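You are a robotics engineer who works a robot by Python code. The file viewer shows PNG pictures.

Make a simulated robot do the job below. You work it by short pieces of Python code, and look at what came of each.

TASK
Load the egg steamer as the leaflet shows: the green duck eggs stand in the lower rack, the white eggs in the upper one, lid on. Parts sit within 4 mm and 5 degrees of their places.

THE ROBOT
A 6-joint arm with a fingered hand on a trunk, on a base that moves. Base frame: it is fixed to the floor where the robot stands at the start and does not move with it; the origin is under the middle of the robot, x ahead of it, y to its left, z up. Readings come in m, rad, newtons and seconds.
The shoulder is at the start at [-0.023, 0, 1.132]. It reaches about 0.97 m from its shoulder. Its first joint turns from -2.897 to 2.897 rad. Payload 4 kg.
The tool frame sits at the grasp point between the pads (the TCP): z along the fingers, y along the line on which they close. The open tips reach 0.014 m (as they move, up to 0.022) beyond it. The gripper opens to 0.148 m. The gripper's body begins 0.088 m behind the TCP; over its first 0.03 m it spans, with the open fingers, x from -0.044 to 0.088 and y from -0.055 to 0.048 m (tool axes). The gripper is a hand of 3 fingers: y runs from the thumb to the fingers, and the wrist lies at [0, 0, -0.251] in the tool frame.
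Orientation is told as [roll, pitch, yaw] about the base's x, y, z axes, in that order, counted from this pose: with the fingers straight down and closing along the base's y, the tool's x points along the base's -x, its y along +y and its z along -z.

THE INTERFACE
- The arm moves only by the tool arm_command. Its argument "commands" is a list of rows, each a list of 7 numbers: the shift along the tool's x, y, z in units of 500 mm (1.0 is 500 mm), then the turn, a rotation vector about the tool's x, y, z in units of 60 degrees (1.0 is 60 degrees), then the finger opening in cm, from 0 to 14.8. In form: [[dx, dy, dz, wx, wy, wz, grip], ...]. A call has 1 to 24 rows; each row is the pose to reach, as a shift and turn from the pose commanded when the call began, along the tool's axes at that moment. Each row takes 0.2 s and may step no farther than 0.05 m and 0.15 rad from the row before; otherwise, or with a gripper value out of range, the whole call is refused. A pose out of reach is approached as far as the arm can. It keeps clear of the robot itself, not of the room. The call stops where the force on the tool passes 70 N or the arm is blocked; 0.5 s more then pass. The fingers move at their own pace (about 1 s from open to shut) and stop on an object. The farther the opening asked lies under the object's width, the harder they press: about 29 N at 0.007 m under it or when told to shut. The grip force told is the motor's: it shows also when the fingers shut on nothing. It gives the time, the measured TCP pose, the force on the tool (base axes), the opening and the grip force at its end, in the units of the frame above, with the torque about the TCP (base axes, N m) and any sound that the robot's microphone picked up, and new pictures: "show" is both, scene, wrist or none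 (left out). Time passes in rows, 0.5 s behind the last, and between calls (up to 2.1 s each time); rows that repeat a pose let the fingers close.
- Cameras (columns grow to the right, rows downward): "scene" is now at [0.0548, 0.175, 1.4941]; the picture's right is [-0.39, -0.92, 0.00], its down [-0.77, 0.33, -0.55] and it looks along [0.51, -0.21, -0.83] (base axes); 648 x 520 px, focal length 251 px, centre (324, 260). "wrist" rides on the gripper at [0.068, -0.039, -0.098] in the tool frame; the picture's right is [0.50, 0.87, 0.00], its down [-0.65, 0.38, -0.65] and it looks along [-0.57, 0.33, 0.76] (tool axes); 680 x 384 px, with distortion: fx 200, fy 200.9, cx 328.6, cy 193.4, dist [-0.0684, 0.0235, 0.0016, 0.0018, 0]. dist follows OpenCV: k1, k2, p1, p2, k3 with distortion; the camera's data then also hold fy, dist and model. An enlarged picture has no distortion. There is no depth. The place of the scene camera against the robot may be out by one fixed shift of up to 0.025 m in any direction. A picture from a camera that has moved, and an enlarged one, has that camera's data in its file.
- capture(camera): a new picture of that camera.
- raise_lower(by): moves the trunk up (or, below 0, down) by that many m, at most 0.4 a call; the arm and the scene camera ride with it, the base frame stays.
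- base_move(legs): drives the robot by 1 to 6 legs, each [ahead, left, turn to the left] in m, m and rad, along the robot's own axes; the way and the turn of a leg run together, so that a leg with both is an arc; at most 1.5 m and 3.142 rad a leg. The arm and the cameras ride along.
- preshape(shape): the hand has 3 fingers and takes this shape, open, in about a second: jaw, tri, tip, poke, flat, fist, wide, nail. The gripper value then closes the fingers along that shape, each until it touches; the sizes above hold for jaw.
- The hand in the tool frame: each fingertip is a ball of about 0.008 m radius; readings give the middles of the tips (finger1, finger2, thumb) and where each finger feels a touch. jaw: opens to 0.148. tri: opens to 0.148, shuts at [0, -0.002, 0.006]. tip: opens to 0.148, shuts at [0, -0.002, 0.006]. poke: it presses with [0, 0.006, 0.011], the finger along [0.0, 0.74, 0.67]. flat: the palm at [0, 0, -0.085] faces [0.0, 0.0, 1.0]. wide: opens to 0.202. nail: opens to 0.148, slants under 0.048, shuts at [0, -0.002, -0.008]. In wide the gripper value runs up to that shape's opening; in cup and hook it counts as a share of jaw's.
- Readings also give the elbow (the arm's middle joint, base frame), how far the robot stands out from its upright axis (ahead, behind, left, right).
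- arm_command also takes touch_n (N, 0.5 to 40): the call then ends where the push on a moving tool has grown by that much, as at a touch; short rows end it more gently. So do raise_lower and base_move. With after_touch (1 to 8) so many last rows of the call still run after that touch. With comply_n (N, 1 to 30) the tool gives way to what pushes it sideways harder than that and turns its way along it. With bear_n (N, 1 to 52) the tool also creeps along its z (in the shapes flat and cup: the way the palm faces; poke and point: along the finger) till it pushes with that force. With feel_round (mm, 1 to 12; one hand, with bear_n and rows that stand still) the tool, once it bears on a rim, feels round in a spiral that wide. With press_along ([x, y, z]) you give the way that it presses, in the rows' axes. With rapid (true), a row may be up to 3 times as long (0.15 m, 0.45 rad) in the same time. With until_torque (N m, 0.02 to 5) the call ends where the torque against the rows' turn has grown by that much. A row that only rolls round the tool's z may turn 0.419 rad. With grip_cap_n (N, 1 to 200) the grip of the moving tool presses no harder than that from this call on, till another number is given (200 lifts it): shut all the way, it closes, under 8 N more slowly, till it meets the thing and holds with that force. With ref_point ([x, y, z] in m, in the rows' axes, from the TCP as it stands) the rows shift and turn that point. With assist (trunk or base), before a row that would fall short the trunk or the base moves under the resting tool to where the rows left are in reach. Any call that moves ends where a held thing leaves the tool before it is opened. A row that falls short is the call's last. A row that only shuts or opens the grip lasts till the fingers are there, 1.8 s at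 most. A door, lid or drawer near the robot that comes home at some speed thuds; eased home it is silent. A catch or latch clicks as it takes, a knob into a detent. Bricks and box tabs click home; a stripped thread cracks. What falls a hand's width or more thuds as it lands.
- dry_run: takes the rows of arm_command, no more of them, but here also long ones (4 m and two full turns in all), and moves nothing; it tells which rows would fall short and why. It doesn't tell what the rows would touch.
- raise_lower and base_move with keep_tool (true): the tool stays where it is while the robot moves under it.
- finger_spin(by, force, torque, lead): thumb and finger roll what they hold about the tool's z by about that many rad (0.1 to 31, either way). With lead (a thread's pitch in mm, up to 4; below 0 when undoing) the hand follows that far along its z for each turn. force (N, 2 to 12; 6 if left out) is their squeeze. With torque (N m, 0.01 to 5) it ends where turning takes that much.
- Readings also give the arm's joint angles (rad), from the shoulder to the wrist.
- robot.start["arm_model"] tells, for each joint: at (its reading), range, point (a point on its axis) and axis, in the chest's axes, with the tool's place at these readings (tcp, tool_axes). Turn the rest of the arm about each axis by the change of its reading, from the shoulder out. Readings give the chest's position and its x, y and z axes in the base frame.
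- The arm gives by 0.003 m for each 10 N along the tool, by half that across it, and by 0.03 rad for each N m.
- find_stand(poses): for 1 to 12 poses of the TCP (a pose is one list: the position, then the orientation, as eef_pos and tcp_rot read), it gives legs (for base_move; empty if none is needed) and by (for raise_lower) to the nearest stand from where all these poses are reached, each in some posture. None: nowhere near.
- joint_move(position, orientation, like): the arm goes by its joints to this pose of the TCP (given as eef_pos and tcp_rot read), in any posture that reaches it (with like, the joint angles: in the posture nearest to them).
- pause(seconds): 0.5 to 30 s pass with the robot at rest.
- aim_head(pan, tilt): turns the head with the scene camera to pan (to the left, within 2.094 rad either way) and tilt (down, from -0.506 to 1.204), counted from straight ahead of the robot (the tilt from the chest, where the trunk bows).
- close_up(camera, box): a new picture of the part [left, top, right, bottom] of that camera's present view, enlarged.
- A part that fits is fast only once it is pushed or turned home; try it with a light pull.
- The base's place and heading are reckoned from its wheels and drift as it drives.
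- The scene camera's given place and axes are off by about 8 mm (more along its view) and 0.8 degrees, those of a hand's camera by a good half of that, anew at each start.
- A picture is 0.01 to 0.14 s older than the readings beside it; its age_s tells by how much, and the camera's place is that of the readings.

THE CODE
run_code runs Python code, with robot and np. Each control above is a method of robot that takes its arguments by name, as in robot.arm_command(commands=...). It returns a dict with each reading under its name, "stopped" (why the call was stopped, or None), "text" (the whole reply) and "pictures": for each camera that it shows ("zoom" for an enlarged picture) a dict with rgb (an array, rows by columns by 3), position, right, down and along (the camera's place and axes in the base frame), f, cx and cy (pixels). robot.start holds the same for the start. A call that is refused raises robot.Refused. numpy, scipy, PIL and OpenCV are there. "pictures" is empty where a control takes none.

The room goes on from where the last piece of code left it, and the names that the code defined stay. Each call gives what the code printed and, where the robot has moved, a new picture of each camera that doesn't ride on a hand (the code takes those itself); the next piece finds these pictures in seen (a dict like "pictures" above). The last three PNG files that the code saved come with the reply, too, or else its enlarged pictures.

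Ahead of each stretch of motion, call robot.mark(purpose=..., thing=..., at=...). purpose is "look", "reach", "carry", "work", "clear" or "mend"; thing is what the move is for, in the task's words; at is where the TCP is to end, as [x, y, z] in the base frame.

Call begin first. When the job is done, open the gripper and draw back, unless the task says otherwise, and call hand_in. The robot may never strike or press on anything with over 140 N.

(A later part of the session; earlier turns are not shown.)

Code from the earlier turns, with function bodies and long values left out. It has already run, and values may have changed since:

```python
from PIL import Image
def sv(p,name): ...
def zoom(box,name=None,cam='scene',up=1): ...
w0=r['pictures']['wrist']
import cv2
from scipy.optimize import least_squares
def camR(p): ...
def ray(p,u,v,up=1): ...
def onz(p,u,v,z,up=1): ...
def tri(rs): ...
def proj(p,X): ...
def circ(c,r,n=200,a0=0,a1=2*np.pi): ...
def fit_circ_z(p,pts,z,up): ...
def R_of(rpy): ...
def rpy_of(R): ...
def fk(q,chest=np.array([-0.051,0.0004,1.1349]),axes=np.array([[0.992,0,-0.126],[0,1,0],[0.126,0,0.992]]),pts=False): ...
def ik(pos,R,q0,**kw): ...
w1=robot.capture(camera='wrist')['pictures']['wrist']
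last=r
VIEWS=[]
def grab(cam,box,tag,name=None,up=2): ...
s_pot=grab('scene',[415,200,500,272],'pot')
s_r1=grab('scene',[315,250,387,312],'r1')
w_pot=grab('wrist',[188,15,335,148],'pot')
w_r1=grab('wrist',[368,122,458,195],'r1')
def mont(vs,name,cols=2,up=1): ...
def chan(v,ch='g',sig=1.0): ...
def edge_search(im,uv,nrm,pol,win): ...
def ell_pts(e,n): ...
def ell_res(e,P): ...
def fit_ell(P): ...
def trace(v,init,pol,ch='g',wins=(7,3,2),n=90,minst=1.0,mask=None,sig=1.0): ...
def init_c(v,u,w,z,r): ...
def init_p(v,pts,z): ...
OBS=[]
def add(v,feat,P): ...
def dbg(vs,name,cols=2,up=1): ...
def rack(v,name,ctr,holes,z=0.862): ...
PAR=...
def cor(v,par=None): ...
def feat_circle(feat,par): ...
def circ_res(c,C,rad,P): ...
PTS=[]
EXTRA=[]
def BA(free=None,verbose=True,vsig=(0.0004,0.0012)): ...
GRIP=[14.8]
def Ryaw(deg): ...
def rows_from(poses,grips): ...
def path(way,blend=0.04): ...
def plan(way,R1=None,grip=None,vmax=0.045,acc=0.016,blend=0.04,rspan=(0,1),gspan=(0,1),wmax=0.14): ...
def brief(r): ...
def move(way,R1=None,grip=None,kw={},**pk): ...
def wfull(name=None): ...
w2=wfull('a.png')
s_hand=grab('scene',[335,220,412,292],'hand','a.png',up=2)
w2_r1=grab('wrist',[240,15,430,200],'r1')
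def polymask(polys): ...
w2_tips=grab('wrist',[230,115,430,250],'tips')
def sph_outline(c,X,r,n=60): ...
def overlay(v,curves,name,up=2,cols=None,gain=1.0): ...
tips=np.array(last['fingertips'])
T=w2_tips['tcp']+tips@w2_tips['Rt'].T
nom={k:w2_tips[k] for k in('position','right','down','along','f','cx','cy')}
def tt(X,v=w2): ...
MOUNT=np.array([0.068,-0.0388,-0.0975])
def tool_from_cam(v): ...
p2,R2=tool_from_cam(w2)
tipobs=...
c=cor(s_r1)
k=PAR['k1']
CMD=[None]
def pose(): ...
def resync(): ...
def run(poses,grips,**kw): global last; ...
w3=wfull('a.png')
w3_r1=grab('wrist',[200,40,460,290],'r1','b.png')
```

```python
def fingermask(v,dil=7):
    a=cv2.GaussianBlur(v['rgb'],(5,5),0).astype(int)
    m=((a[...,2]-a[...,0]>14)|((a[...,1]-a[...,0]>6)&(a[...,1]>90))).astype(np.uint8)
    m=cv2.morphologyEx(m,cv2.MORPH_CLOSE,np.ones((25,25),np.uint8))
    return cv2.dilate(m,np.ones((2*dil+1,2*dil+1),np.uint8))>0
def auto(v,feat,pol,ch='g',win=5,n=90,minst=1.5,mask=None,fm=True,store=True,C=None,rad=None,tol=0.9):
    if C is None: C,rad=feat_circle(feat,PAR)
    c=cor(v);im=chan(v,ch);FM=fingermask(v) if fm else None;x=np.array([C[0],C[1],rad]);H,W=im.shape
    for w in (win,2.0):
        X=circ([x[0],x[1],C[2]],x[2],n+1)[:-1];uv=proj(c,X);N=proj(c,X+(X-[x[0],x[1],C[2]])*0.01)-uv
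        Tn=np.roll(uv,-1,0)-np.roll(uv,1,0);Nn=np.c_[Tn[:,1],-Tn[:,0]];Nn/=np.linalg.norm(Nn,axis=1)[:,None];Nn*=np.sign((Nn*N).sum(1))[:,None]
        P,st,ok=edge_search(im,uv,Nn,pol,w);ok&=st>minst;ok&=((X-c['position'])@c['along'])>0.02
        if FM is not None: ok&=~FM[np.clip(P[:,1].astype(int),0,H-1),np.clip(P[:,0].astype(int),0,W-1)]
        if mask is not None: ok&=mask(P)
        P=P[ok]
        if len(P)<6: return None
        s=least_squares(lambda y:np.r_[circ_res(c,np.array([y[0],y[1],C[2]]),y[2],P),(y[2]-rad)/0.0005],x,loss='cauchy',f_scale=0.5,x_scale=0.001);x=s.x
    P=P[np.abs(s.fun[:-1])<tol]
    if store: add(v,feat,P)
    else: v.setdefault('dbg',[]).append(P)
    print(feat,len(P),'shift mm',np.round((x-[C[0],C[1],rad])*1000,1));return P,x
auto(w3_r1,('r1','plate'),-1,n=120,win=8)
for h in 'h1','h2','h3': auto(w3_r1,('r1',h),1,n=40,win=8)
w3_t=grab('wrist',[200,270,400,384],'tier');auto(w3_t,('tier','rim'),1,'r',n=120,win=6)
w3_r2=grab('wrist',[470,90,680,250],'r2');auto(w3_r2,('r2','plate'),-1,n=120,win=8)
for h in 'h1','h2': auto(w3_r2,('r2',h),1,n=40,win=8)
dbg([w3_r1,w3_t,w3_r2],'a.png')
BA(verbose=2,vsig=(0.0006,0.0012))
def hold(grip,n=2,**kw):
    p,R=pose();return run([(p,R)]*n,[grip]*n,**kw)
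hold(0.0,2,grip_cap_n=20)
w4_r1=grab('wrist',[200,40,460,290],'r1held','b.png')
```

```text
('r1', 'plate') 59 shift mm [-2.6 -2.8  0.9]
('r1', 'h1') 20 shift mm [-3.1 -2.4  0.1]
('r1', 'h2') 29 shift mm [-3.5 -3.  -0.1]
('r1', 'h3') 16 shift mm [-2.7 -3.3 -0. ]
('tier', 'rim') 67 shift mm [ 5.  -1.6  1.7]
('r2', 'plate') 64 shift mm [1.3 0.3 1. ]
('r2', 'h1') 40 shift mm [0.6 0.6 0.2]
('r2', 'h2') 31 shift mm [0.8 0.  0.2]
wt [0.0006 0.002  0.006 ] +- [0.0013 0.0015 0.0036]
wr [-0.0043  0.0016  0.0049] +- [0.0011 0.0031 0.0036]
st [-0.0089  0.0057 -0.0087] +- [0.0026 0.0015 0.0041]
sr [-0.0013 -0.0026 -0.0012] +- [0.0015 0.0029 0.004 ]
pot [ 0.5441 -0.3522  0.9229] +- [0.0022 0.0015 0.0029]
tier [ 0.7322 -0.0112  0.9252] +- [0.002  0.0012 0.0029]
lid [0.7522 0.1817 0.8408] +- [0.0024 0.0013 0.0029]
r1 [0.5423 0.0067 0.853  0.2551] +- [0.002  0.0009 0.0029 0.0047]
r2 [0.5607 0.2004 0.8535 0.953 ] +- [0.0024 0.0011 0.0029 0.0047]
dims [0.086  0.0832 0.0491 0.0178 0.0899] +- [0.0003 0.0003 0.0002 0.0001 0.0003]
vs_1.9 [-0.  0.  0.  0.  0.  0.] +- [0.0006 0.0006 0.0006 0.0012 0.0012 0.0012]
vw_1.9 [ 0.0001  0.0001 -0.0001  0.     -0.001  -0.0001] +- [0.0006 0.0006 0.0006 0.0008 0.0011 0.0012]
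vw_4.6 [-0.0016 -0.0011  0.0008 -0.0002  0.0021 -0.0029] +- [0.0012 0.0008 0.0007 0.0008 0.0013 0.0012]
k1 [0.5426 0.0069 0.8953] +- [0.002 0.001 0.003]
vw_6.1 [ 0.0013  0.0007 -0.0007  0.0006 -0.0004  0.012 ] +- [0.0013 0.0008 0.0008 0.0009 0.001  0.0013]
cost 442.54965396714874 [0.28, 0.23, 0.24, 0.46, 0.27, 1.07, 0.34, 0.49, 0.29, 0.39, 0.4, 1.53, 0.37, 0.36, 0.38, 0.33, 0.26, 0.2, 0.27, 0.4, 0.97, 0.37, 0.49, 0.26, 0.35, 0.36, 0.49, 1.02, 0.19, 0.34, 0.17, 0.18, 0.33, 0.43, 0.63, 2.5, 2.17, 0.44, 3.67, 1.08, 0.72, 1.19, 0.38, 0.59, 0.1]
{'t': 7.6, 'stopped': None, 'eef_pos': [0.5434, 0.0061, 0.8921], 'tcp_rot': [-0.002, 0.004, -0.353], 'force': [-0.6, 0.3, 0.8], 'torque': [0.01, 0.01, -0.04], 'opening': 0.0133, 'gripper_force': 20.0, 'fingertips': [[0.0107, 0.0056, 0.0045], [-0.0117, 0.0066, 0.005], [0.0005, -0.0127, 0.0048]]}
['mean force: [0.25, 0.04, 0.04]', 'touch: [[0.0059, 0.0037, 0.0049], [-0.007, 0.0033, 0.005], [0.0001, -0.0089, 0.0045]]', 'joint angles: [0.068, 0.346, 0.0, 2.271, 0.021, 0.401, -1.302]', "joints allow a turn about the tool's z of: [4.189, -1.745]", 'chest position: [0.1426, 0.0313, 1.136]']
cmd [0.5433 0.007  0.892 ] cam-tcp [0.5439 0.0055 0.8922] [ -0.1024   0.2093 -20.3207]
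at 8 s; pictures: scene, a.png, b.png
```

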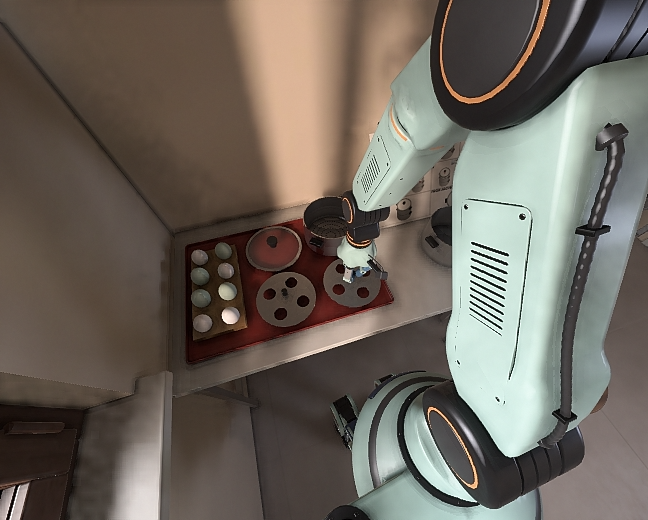

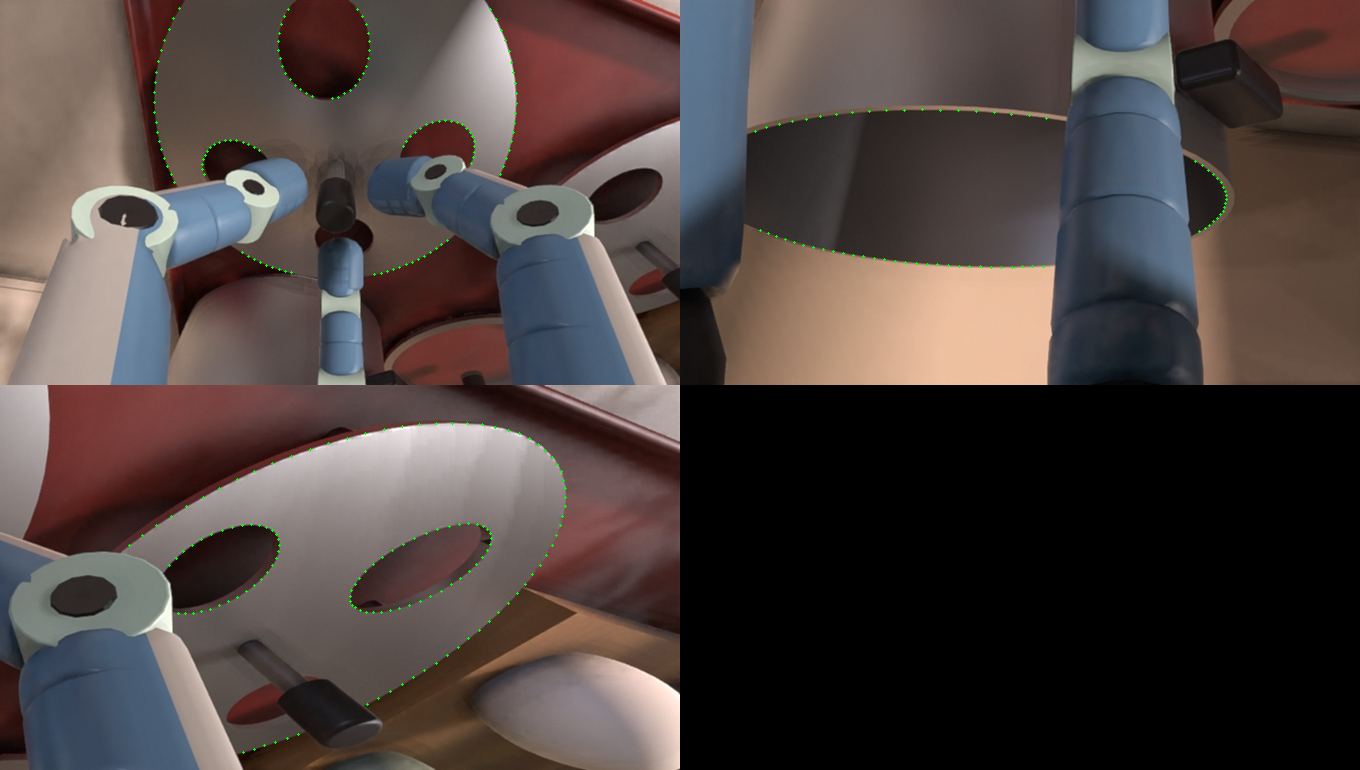

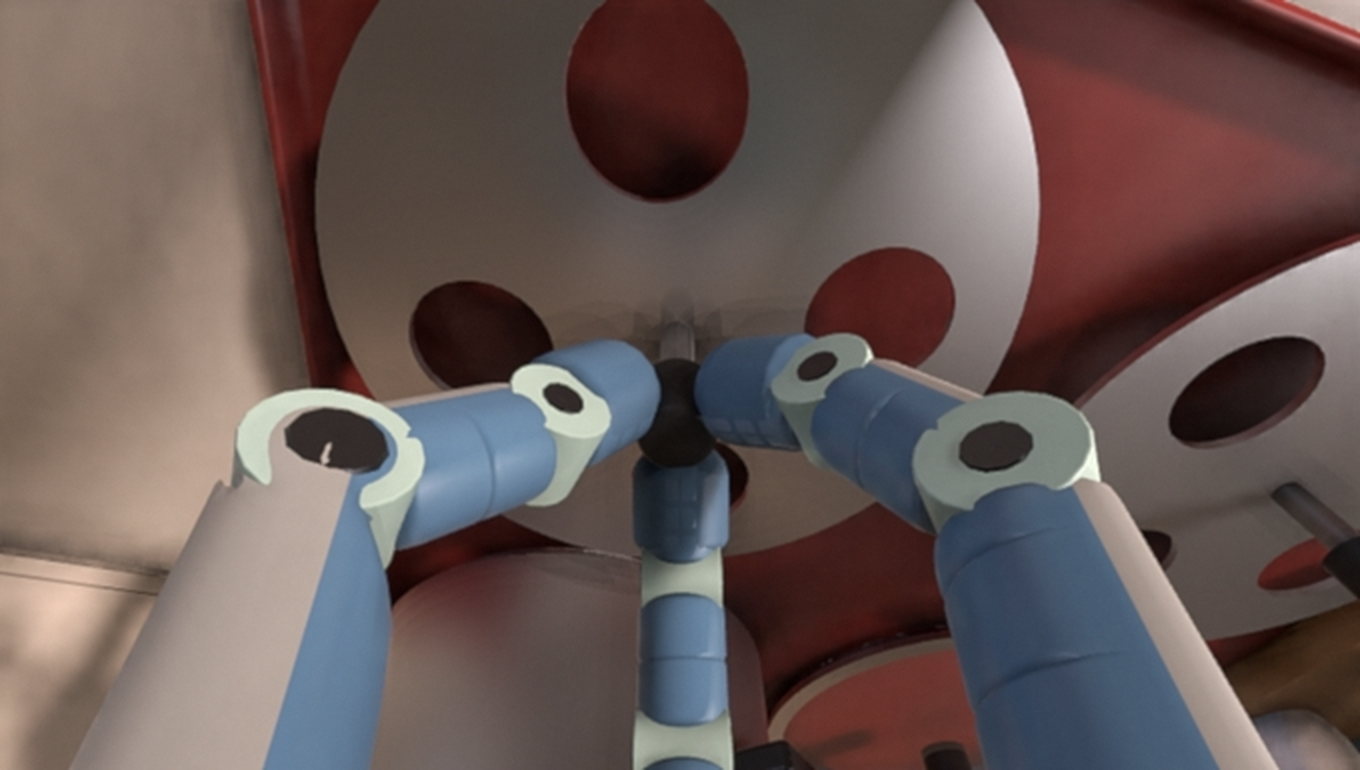

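```python
for v in (s_pot,s_hand,seen['scene']): print(v['position'],v['right'],v['along'])
for v in VIEWS:
    if v['cam']=='scene': v['t']=1.9
BA(verbose=2,vsig=(0.001,0.005))
def handle_model(c,az,zt,w=0.04,ro=0.109,ri=0.087,th=0.012):
    out=[]
    for s in (0,np.pi):
        e=np.array([np.cos(az+s),np.sin(az+s),0]);t=np.array([-e[1],e[0],0]);o=np.array([c[0],c[1],zt])
        Q=np.array([o+ri*e-w/2*t,o+ro*e-w/2*t,o+ro*e+w/2*t,o+ri*e+w/2*t]);out+= [Q,Q-[0,0,th]]
    return out
c=cor(w_pot);cs=cor(s_pot)
for n,a,b in [('near a',(150,337),(523,275)),('near b',(91,274),(500,326)),('far a',(555,169),(165,90)),('far b',(494,110),(161,155))]:
    print(n,tri([ray(cs,*a),ray(c,*b)]))
overlay(w_pot,[proj(c,Q) for Q in handle_model(PAR['pot'],np.radians(92),PAR['pot'][2]-0.012)],'a.png',gain=1.6)
overlay(s_pot,[proj(cs,Q) for Q in handle_model(PAR['pot'],np.radians(92),PAR['pot'][2]-0.012)],'b.png',gain=1.6)
```

```text
[0.2497 0.2054 1.4941] [-0.3888 -0.9213  0.0003] [ 0.507  -0.2142 -0.8349]
[0.2493 0.2055 1.4941] [-0.3888 -0.9213  0.0001] [ 0.5075 -0.2142 -0.8346]
[0.2493 0.2054 1.4941] [-0.3888 -0.9213  0.    ] [ 0.5076 -0.2142 -0.8346]
wt [0.0006 0.0018 0.0056] +- [0.0014 0.0016 0.0037]
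wr [-0.0036  0.0021  0.0036] +- [0.003  0.0042 0.0046]
st [-0.0089  0.0057 -0.009 ] +- [0.0028 0.0017 0.0045]
sr [-0.0012 -0.0023 -0.0009] +- [0.0048 0.0054 0.006 ]
pot [ 0.5438 -0.3523  0.9229] +- [0.0024 0.0017 0.003 ]
tier [ 0.7321 -0.0113  0.9253] +- [0.0021 0.0013 0.003 ]
lid [0.7521 0.1817 0.8408] +- [0.0025 0.0015 0.003 ]
r1 [0.5421 0.0067 0.8531 0.2549] +- [0.0021 0.001  0.003  0.005 ]
r2 [0.5606 0.2004 0.8536 0.9528] +- [0.0025 0.0012 0.003  0.005 ]
dims [0.086  0.0833 0.0492 0.0178 0.09  ] +- [0.0003 0.0003 0.0002 0.0001 0.0004]
vs_1.9 [-0.      0.0001  0.      0.0002  0.0001  0.0003] +- [0.001  0.001  0.001  0.0047 0.0047 0.0048]
vw_1.9 [ 0.0001  0.0002 -0.0001  0.0008 -0.0015 -0.0017] +- [0.0009 0.0009 0.0009 0.0028 0.003  0.004 ]
vw_4.6 [-0.0013 -0.001   0.0009  0.0001  0.0019 -0.0046] +- [0.0013 0.0009 0.0008 0.0028 0.003  0.004 ]
k1 [0.5425 0.0068 0.8954] +- [0.0021 0.001  0.0031]
vw_6.1 [ 0.0015  0.0007 -0.0008  0.0014 -0.0012  0.0106] +- [0.0013 0.0009 0.001  0.0028 0.003  0.004 ]
cost 428.4811146328299 [0.28, 0.23, 0.24, 0.47, 0.28, 1.07, 0.35, 0.49, 0.3, 0.39, 0.4, 1.53, 0.37, 0.36, 0.38, 0.33, 0.27, 0.21, 0.27, 0.4, 0.98, 0.37, 0.47, 0.25, 0.36, 0.37, 0.48, 1.02, 0.2, 0.34, 0.17, 0.17, 0.3, 0.44, 0.62, 2.49, 2.16, 0.45, 3.68, 1.06, 0.75, 1.17, 0.36, 0.61, 0.09]
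near a (array([ 0.5235, -0.2486,  0.9017]), [0.0011, 0.0011])
near b (array([ 0.5609, -0.246 ,  0.9014]), [0.0005, 0.0005])
far a (array([ 0.5311, -0.4609,  0.9062]), [0.0016, 0.0016])
far b (array([ 0.5653, -0.4586,  0.9081]), [0.0005, 0.0005])
at 8 s; pictures: a.png, b.png
```

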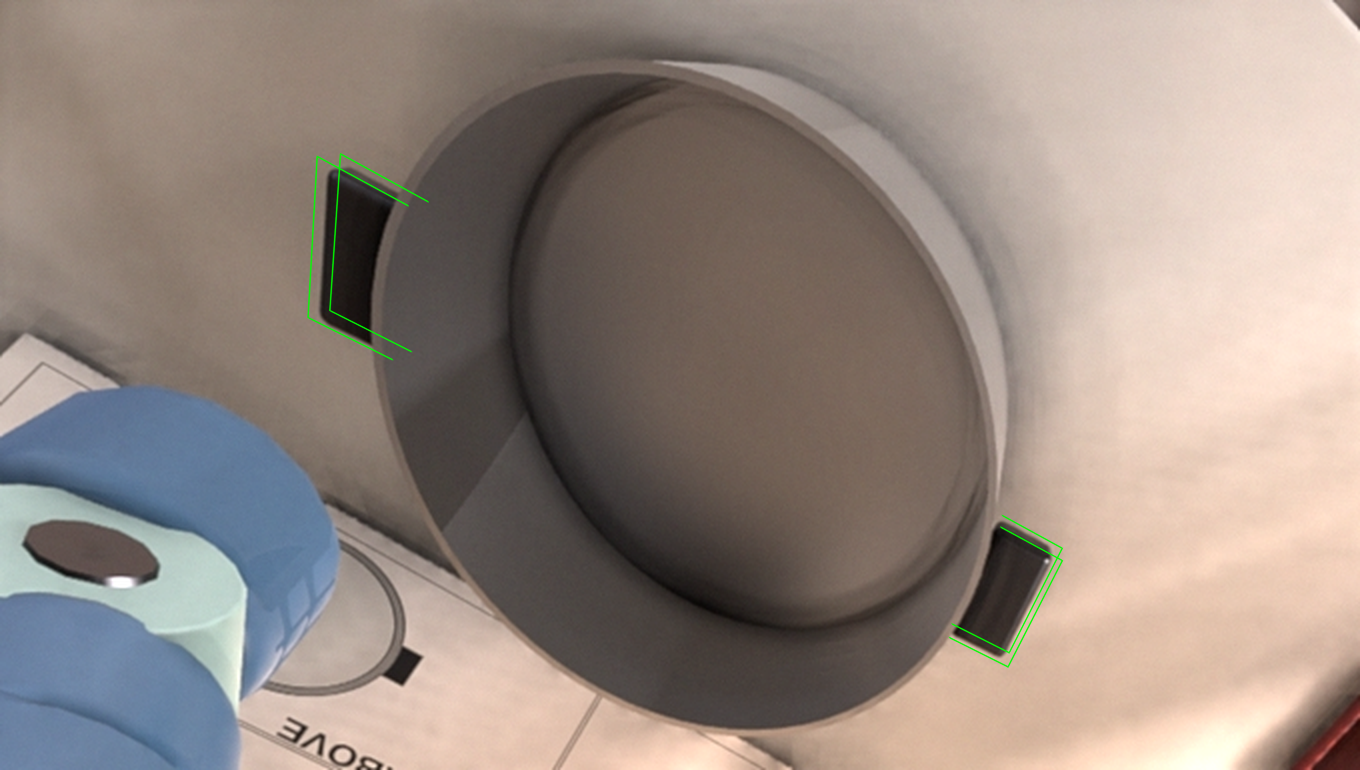

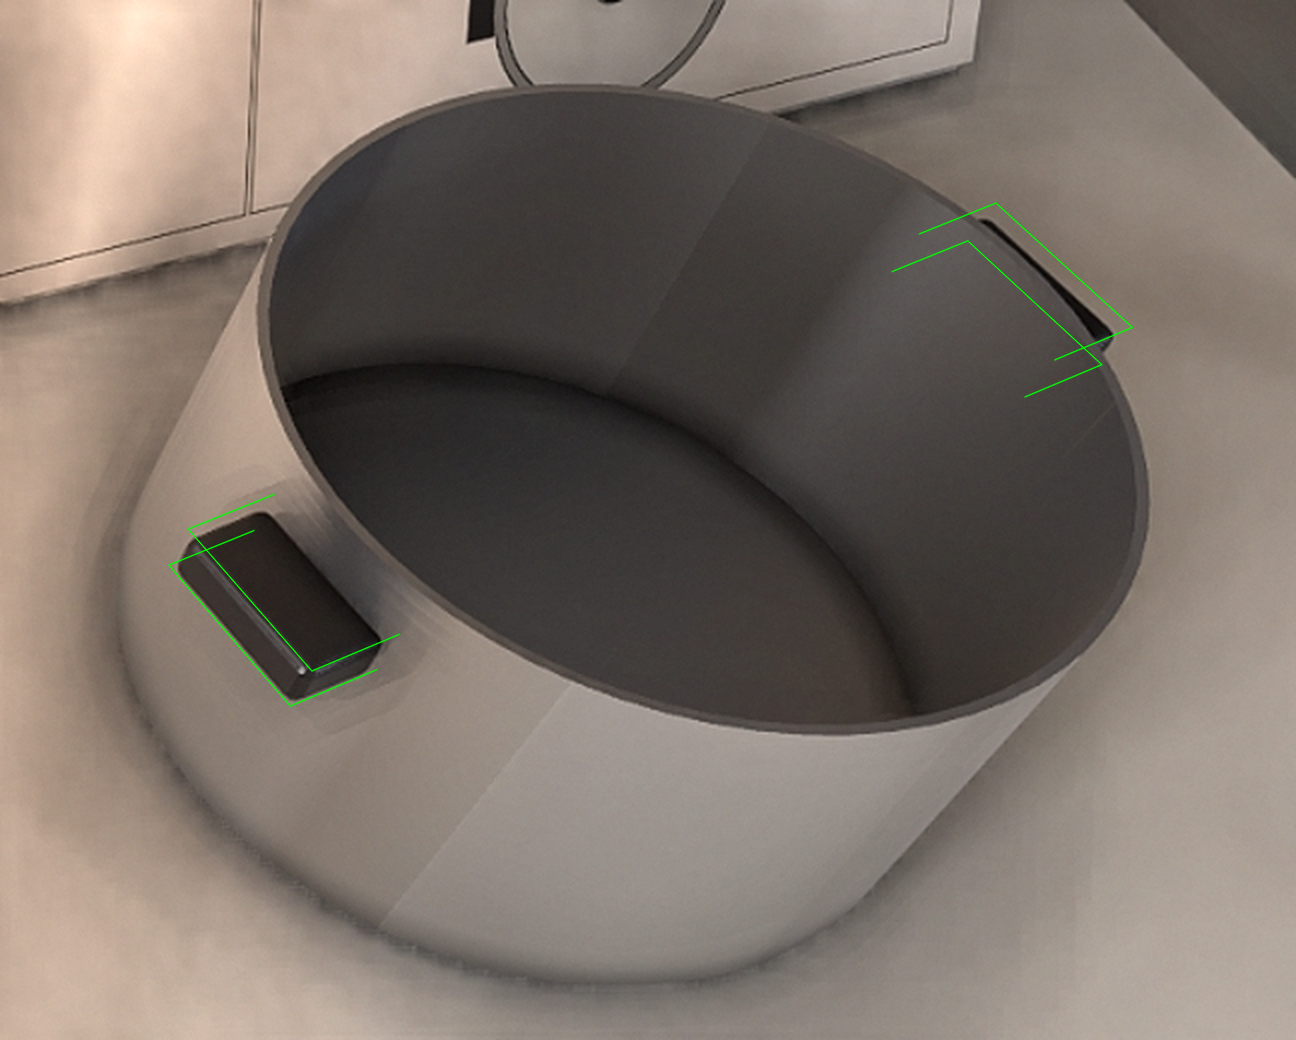

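```python
print({k:w3_r1[k] for k in('f','cx','cy','position')},w3['position'])
for a,b in [((543,317),(508,374)),((786,297),(871,343)),((920,354),(1075,426))]:
    o,d=ray(w3,*a,2);print(proj(w3_r1,o+d)*2,b)
for a,b in [((513,308),(183,293)),((806,289),(477,275))]:
    o,d=ray(w2,*a,2);print(proj(w2_r1,o+d),b)
sv_=dict(PAR);PAR['vw_6.1']=np.zeros(6)
c=cor(w3)
cur=[]
for n in('r1','r2'):
    for k in('plate','h0','h1','h2','h3'):
        cur.append(proj(c,circ(*feat_circle((n,k),PAR))))
cur.append(proj(c,circ(*feat_circle(('tier','rim'),PAR))))
overlay(w3,cur,'a.png');PAR.update(sv_)
```

```text
{'f': 294.8, 'cx': 338.9, 'cy': 238.0, 'position': array([ 0.4672, -0.0073,  0.9901])} [ 0.4672 -0.0073  0.9901]
[[507.8035 372.5279]] (508, 374)
[[869.3406 342.7896]] (871, 343)
[[1074.3203  426.2258]] (1075, 426)
[[182.949  292.8557]] (183, 293)
[[476.8788 273.9301]] (477, 275)
at 8 s; pictures: a.png
```

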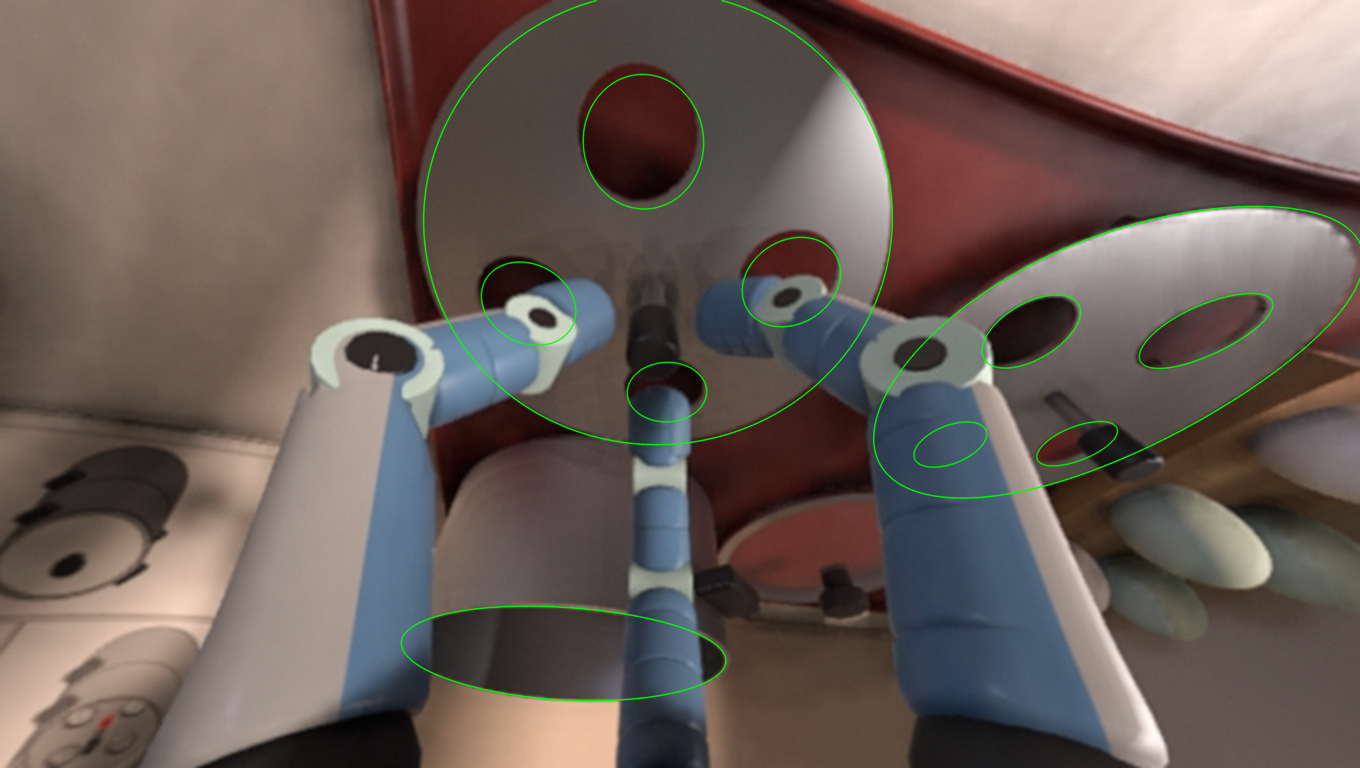

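```python
s_now=grab('scene',[315,250,387,312],'r1');s_now['t']=1.9
s_now2=grab('scene',[250,266,323,332],'r2');s_now2['t']=1.9
auto(s_hand,('r1','plate'),-1,n=120,win=8,store=False);auto(s_hand,('r1','h0'),1,n=40,win=8,store=False)
auto(s_now,('r1','plate'),-1,n=120,win=14,store=False);auto(s_now,('r1','h1'),1,n=40,win=14,store=False);auto(s_now,('r1','h2'),1,n=40,win=14,store=False)
auto(s_now2,('r2','plate'),-1,n=120,win=14,store=False)
auto(s_r1,('r1','plate'),-1,n=120,win=14,store=False)
dbg([s_r1,s_now,s_hand,s_now2],'a.png')
```

```text
('r1', 'plate') 42 shift mm [-0.1 -0.2  0. ]
('r1', 'h0') 37 shift mm [-0.  -0.2  0.1]
('r1', 'plate') 70 shift mm [-2.9 -0.5  0. ]
('r1', 'h1') 40 shift mm [-2.2 -0.3  0.1]
('r1', 'h2') 34 shift mm [-3.2  0.2  0.1]
('r2', 'plate') 100 shift mm [-0.1 -0.  -0. ]
('r1', 'plate') 110 shift mm [ 0.1 -0.1 -0. ]
at 8 s; pictures: a.png
```

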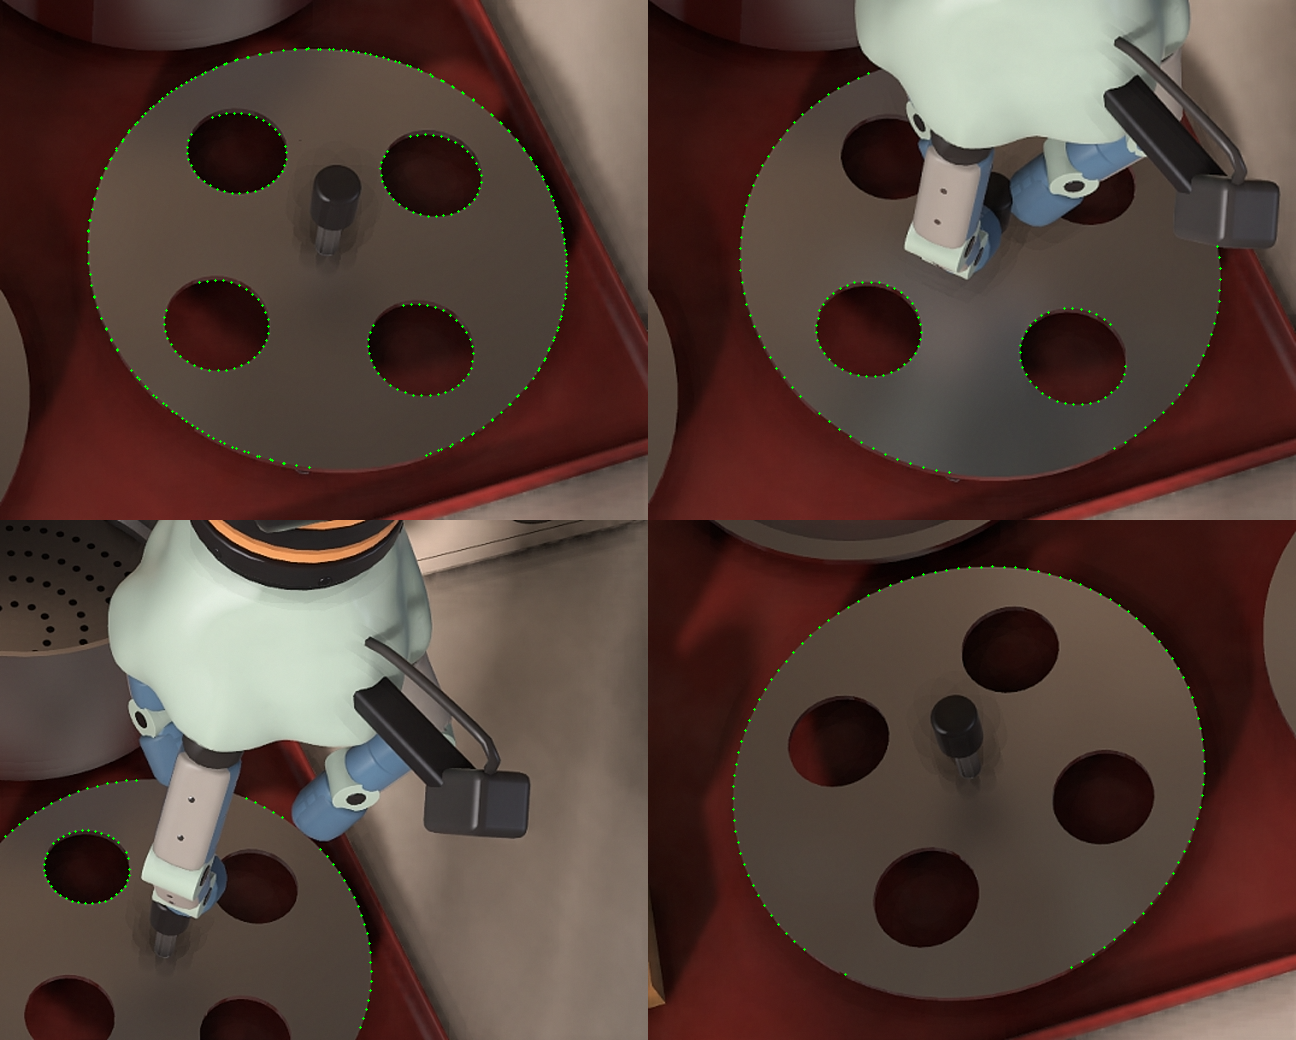

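```python
OBS[:]=[o for o in OBS if o[0] is not w3_r1]
BA(vsig=(0.001,0.004),verbose=2)
robot.mark(purpose='carry',thing='lower rack',at=[0.544,-0.352,0.89])
pc=PAR['pot']
move([[0.5433,0.007,1.015],[pc[0],pc[1],1.015],[pc[0],pc[1],0.998]],Ryaw(-33),0.0,blend=[0.07,0.04],rspan=(0.2,0.9),acc=0.012)
w5=wfull('a.png')
s5=grab('scene',[405,165,515,275],'pot','b.png');s5['t']=1.9
```

```text
wt [0.0007 0.0014 0.0042] +- [0.0013 0.0014 0.0035]
wr [-0.0016 -0.0018  0.0091] +- [0.0024 0.0036 0.0042]
st [-0.011   0.0056 -0.0101] +- [0.0026 0.0017 0.0043]
sr [-0.0011  0.0003  0.0021] +- [0.0039 0.0045 0.0052]
pot [ 0.5426 -0.3535  0.9227] +- [0.0023 0.0016 0.0029]
tier [ 0.733  -0.0124  0.9245] +- [0.002  0.0012 0.0029]
lid [0.7536 0.1812 0.8401] +- [0.0024 0.0014 0.0029]
r1 [0.5423 0.0067 0.8527 0.2493] +- [0.002  0.001  0.0029 0.0046]
r2 [0.5615 0.2008 0.8532 0.9473] +- [0.0024 0.0012 0.0029 0.0046]
dims [0.0863 0.0835 0.0493 0.0179 0.0902] +- [0.0003 0.0003 0.0002 0.0001 0.0003]
vs_1.9 [-0.      0.0001  0.      0.0001  0.0001 -0.0002] +- [0.001  0.001  0.001  0.0038 0.0038 0.0039]
vw_1.9 [ 0.0005  0.0002  0.0001  0.0013 -0.0015  0.0009] +- [0.0011 0.0009 0.0008 0.0024 0.0024 0.0024]
vw_4.6 [-0.0001 -0.0008  0.0002  0.0004  0.0009 -0.0018] +- [0.0007 0.0009 0.0006 0.0024 0.0024 0.0024]
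k1 [0.5426 0.0068 0.895 ] +- [0.0021 0.001  0.003 ]
vw_6.1 [-0.0002  0.0008 -0.0004 -0.0003  0.0006 -0.0007] +- [0.0007 0.0009 0.0008 0.0024 0.0024 0.0025]
cost 130.73678044562652 [0.31, 0.22, 0.17, 0.32, 0.23, 0.94, 0.26, 0.45, 0.3, 0.23, 0.27, 1.64, 0.18, 0.3, 0.32, 0.24, 0.2, 0.16, 0.17, 0.4, 0.94, 0.31, 0.24, 0.28, 0.32, 0.23, 0.56, 1.1, 0.1, 0.36, 0.22, 0.16, 0.24, 0.38, 0.19, 0.27, 0.33, 0.14, 0.37, 0.55, 0.09]
{'t': 10.9, 'stopped': None, 'eef_pos': [0.5421, -0.355, 0.9992], 'tcp_rot': [-0.001, -0.001, -0.58], 'force': [0.0, 0.0, -0.9], 'torque': [0.0, 0.02, 0.04], 'opening': 0.0133, 'gripper_force': 20.0, 'fingertips': [[0.0107, 0.0056, 0.0045], [-0.0111, 0.0073, 0.0053], [0.0005, -0.0127, 0.0048]]}
['touch: [[0.0065, 0.0042, 0.0055], [-0.0065, 0.0041, 0.0057], [0.0003, -0.008, 0.0051]]', 'joint angles: [0.831, 0.483, 0.0, 1.641, 0.115, 0.935, -1.887]', "joints allow a turn about the tool's z of: [4.887, -1.047]", 'chest position: [0.1426, 0.0313, 1.136]']
cmd [ 0.5426 -0.3535  0.998 ] cam-tcp [ 0.5413 -0.3542  0.9985] [ -0.0343   0.1515 -33.2324]
at 11 s; pictures: scene, a.png, b.png
```

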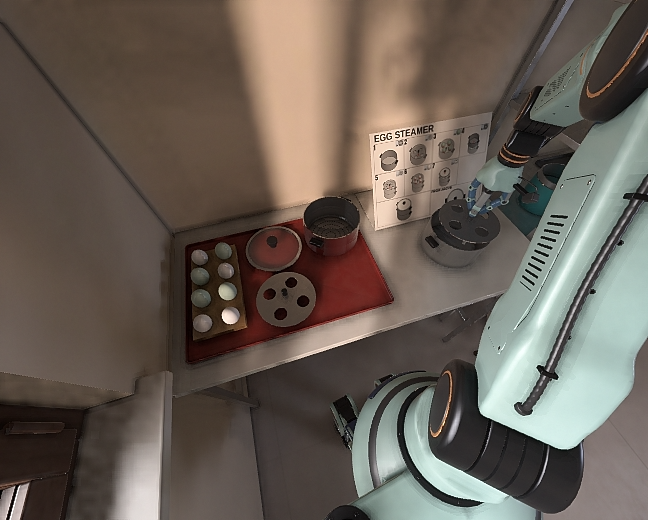

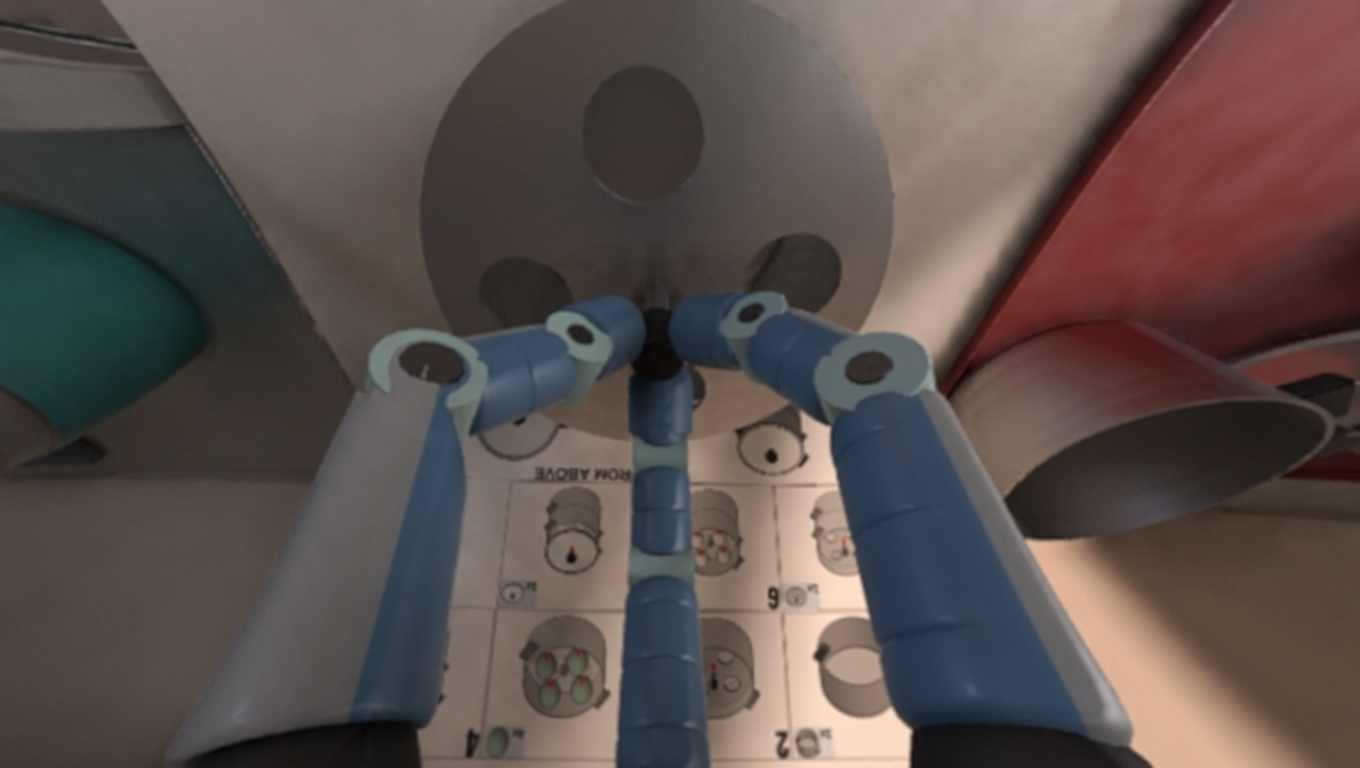

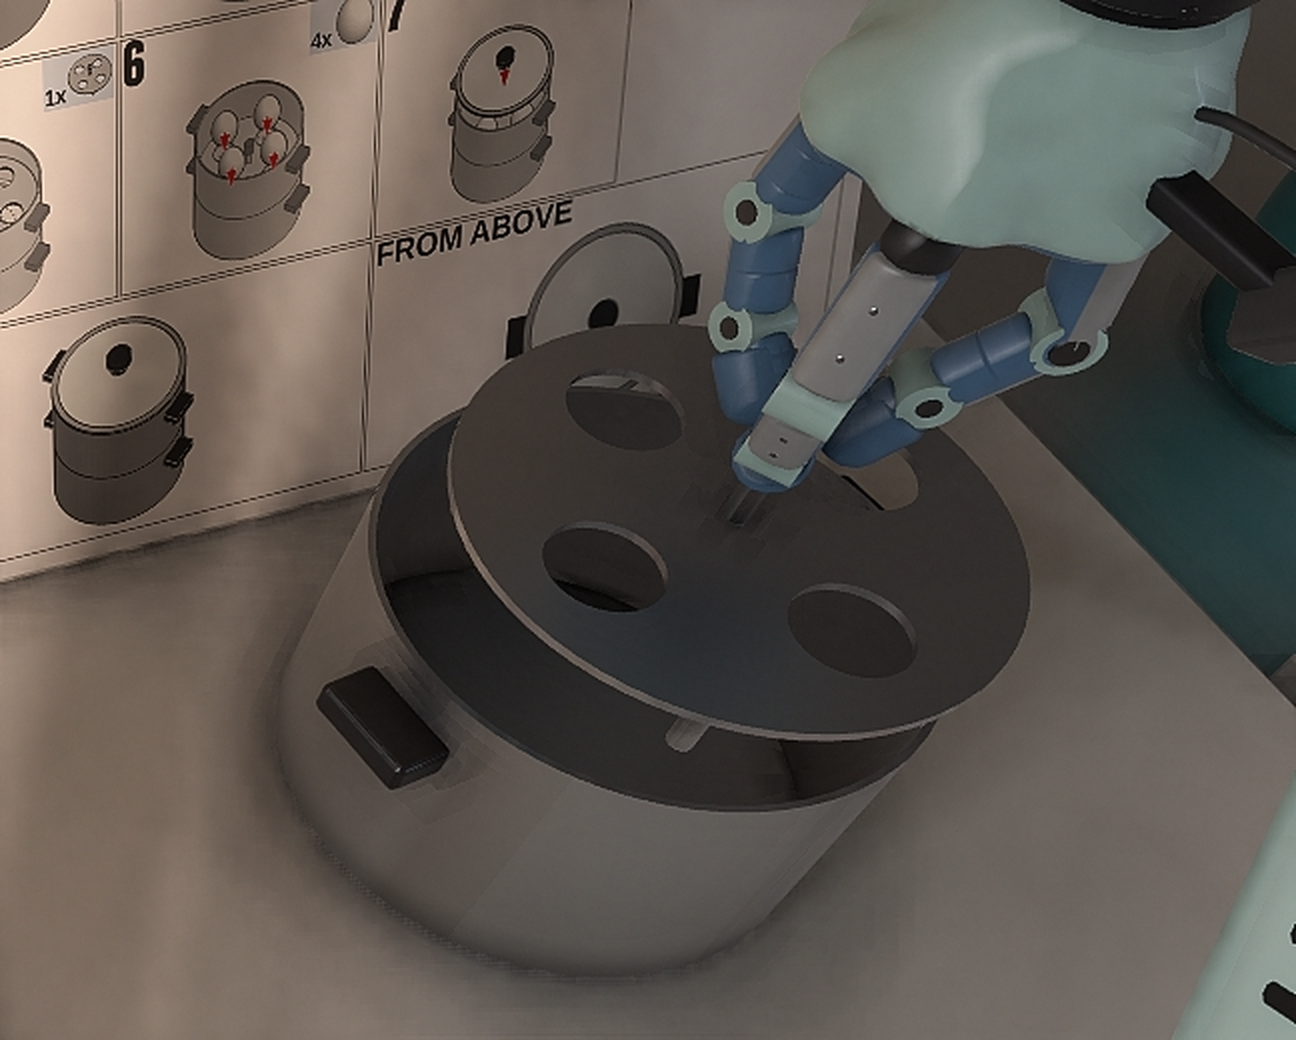

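```python
w5_r=grab('wrist',[190,0,470,240],'r1b');w5_t=grab('wrist',[480,150,680,285],'tier')
s5b=grab('scene',[420,190,505,262],'pot');s5b['t']=1.9
PAR['r1a']=PAR['r1']+[-0.0029,-0.0005,0,0.01]
PAR['r1b']=np.array([0.5385,-0.354,0.959,np.radians(2)])
auto(s_now,('r1a','plate'),-1,n=120,win=5);auto(s_now,('r1a','h1'),1,n=40,mask=lambda P:P[:,1]>320);auto(s_now,('r1a','h2'),1,n=40,mask=lambda P:P[:,1]>345)
auto(w4_r1,('r1a','plate'),-1,n=120,win=6)
for h in 'h1','h2','h3': auto(w4_r1,('r1a',h),1,n=40,win=6)
w4_r2=w3_r2
auto(w5_r,('r1b','plate'),1,n=120,win=7,mask=lambda P:P[:,1]<300)
auto(w5_r,('r1b','h2'),1,n=40,win=7,minst=0.6,mask=lambda P:P[:,1]<140);auto(w5_r,('r1b','h1'),1,n=40,win=7,minst=0.6);auto(w5_r,('r1b','h3'),1,n=40,win=7,minst=0.6)
auto(w5_t,('tier','rim'),1,'r',n=120,win=10)
c=cor(s5b)
overlay(s5b,[proj(c,circ(*feat_circle(f,PAR))) for f in [('pot','rim')]+[('r1b',k) for k in('plate','h0','h1','h2','h3')]],'b.png',gain=1.6)
dbg([w5_r,w5_t,w4_r1,s_now],'a.png')
```

```text
('r1a', 'plate') 71 shift mm [-0.1  0.  -0. ]
('r1a', 'h1') 22 shift mm [1.  0.3 0.1]
('r1a', 'h2') 23 shift mm [-0.5  1.2 -0. ]
('r1a', 'plate') 54 shift mm [ 0.5 -0.1  0.9]
('r1a', 'h1') 24 shift mm [1.3 0.5 0.2]
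('r1a', 'h2') 33 shift mm [-0.5  0.7 -0.1]
('r1a', 'h3') 22 shift mm [-0.7 -1.   0. ]
('r1b', 'plate') 53 shift mm [-1.   1.   0.7]
('r1b', 'h2') 25 shift mm [-1.8  1.9  0. ]
('r1b', 'h1') 25 shift mm [-0.2  1.5  0.2]
('r1b', 'h3') 21 shift mm [-1.7  0.5  0.3]
('tier', 'rim') 93 shift mm [0.7 3.8 0.1]
at 11 s; pictures: b.png, a.png
```

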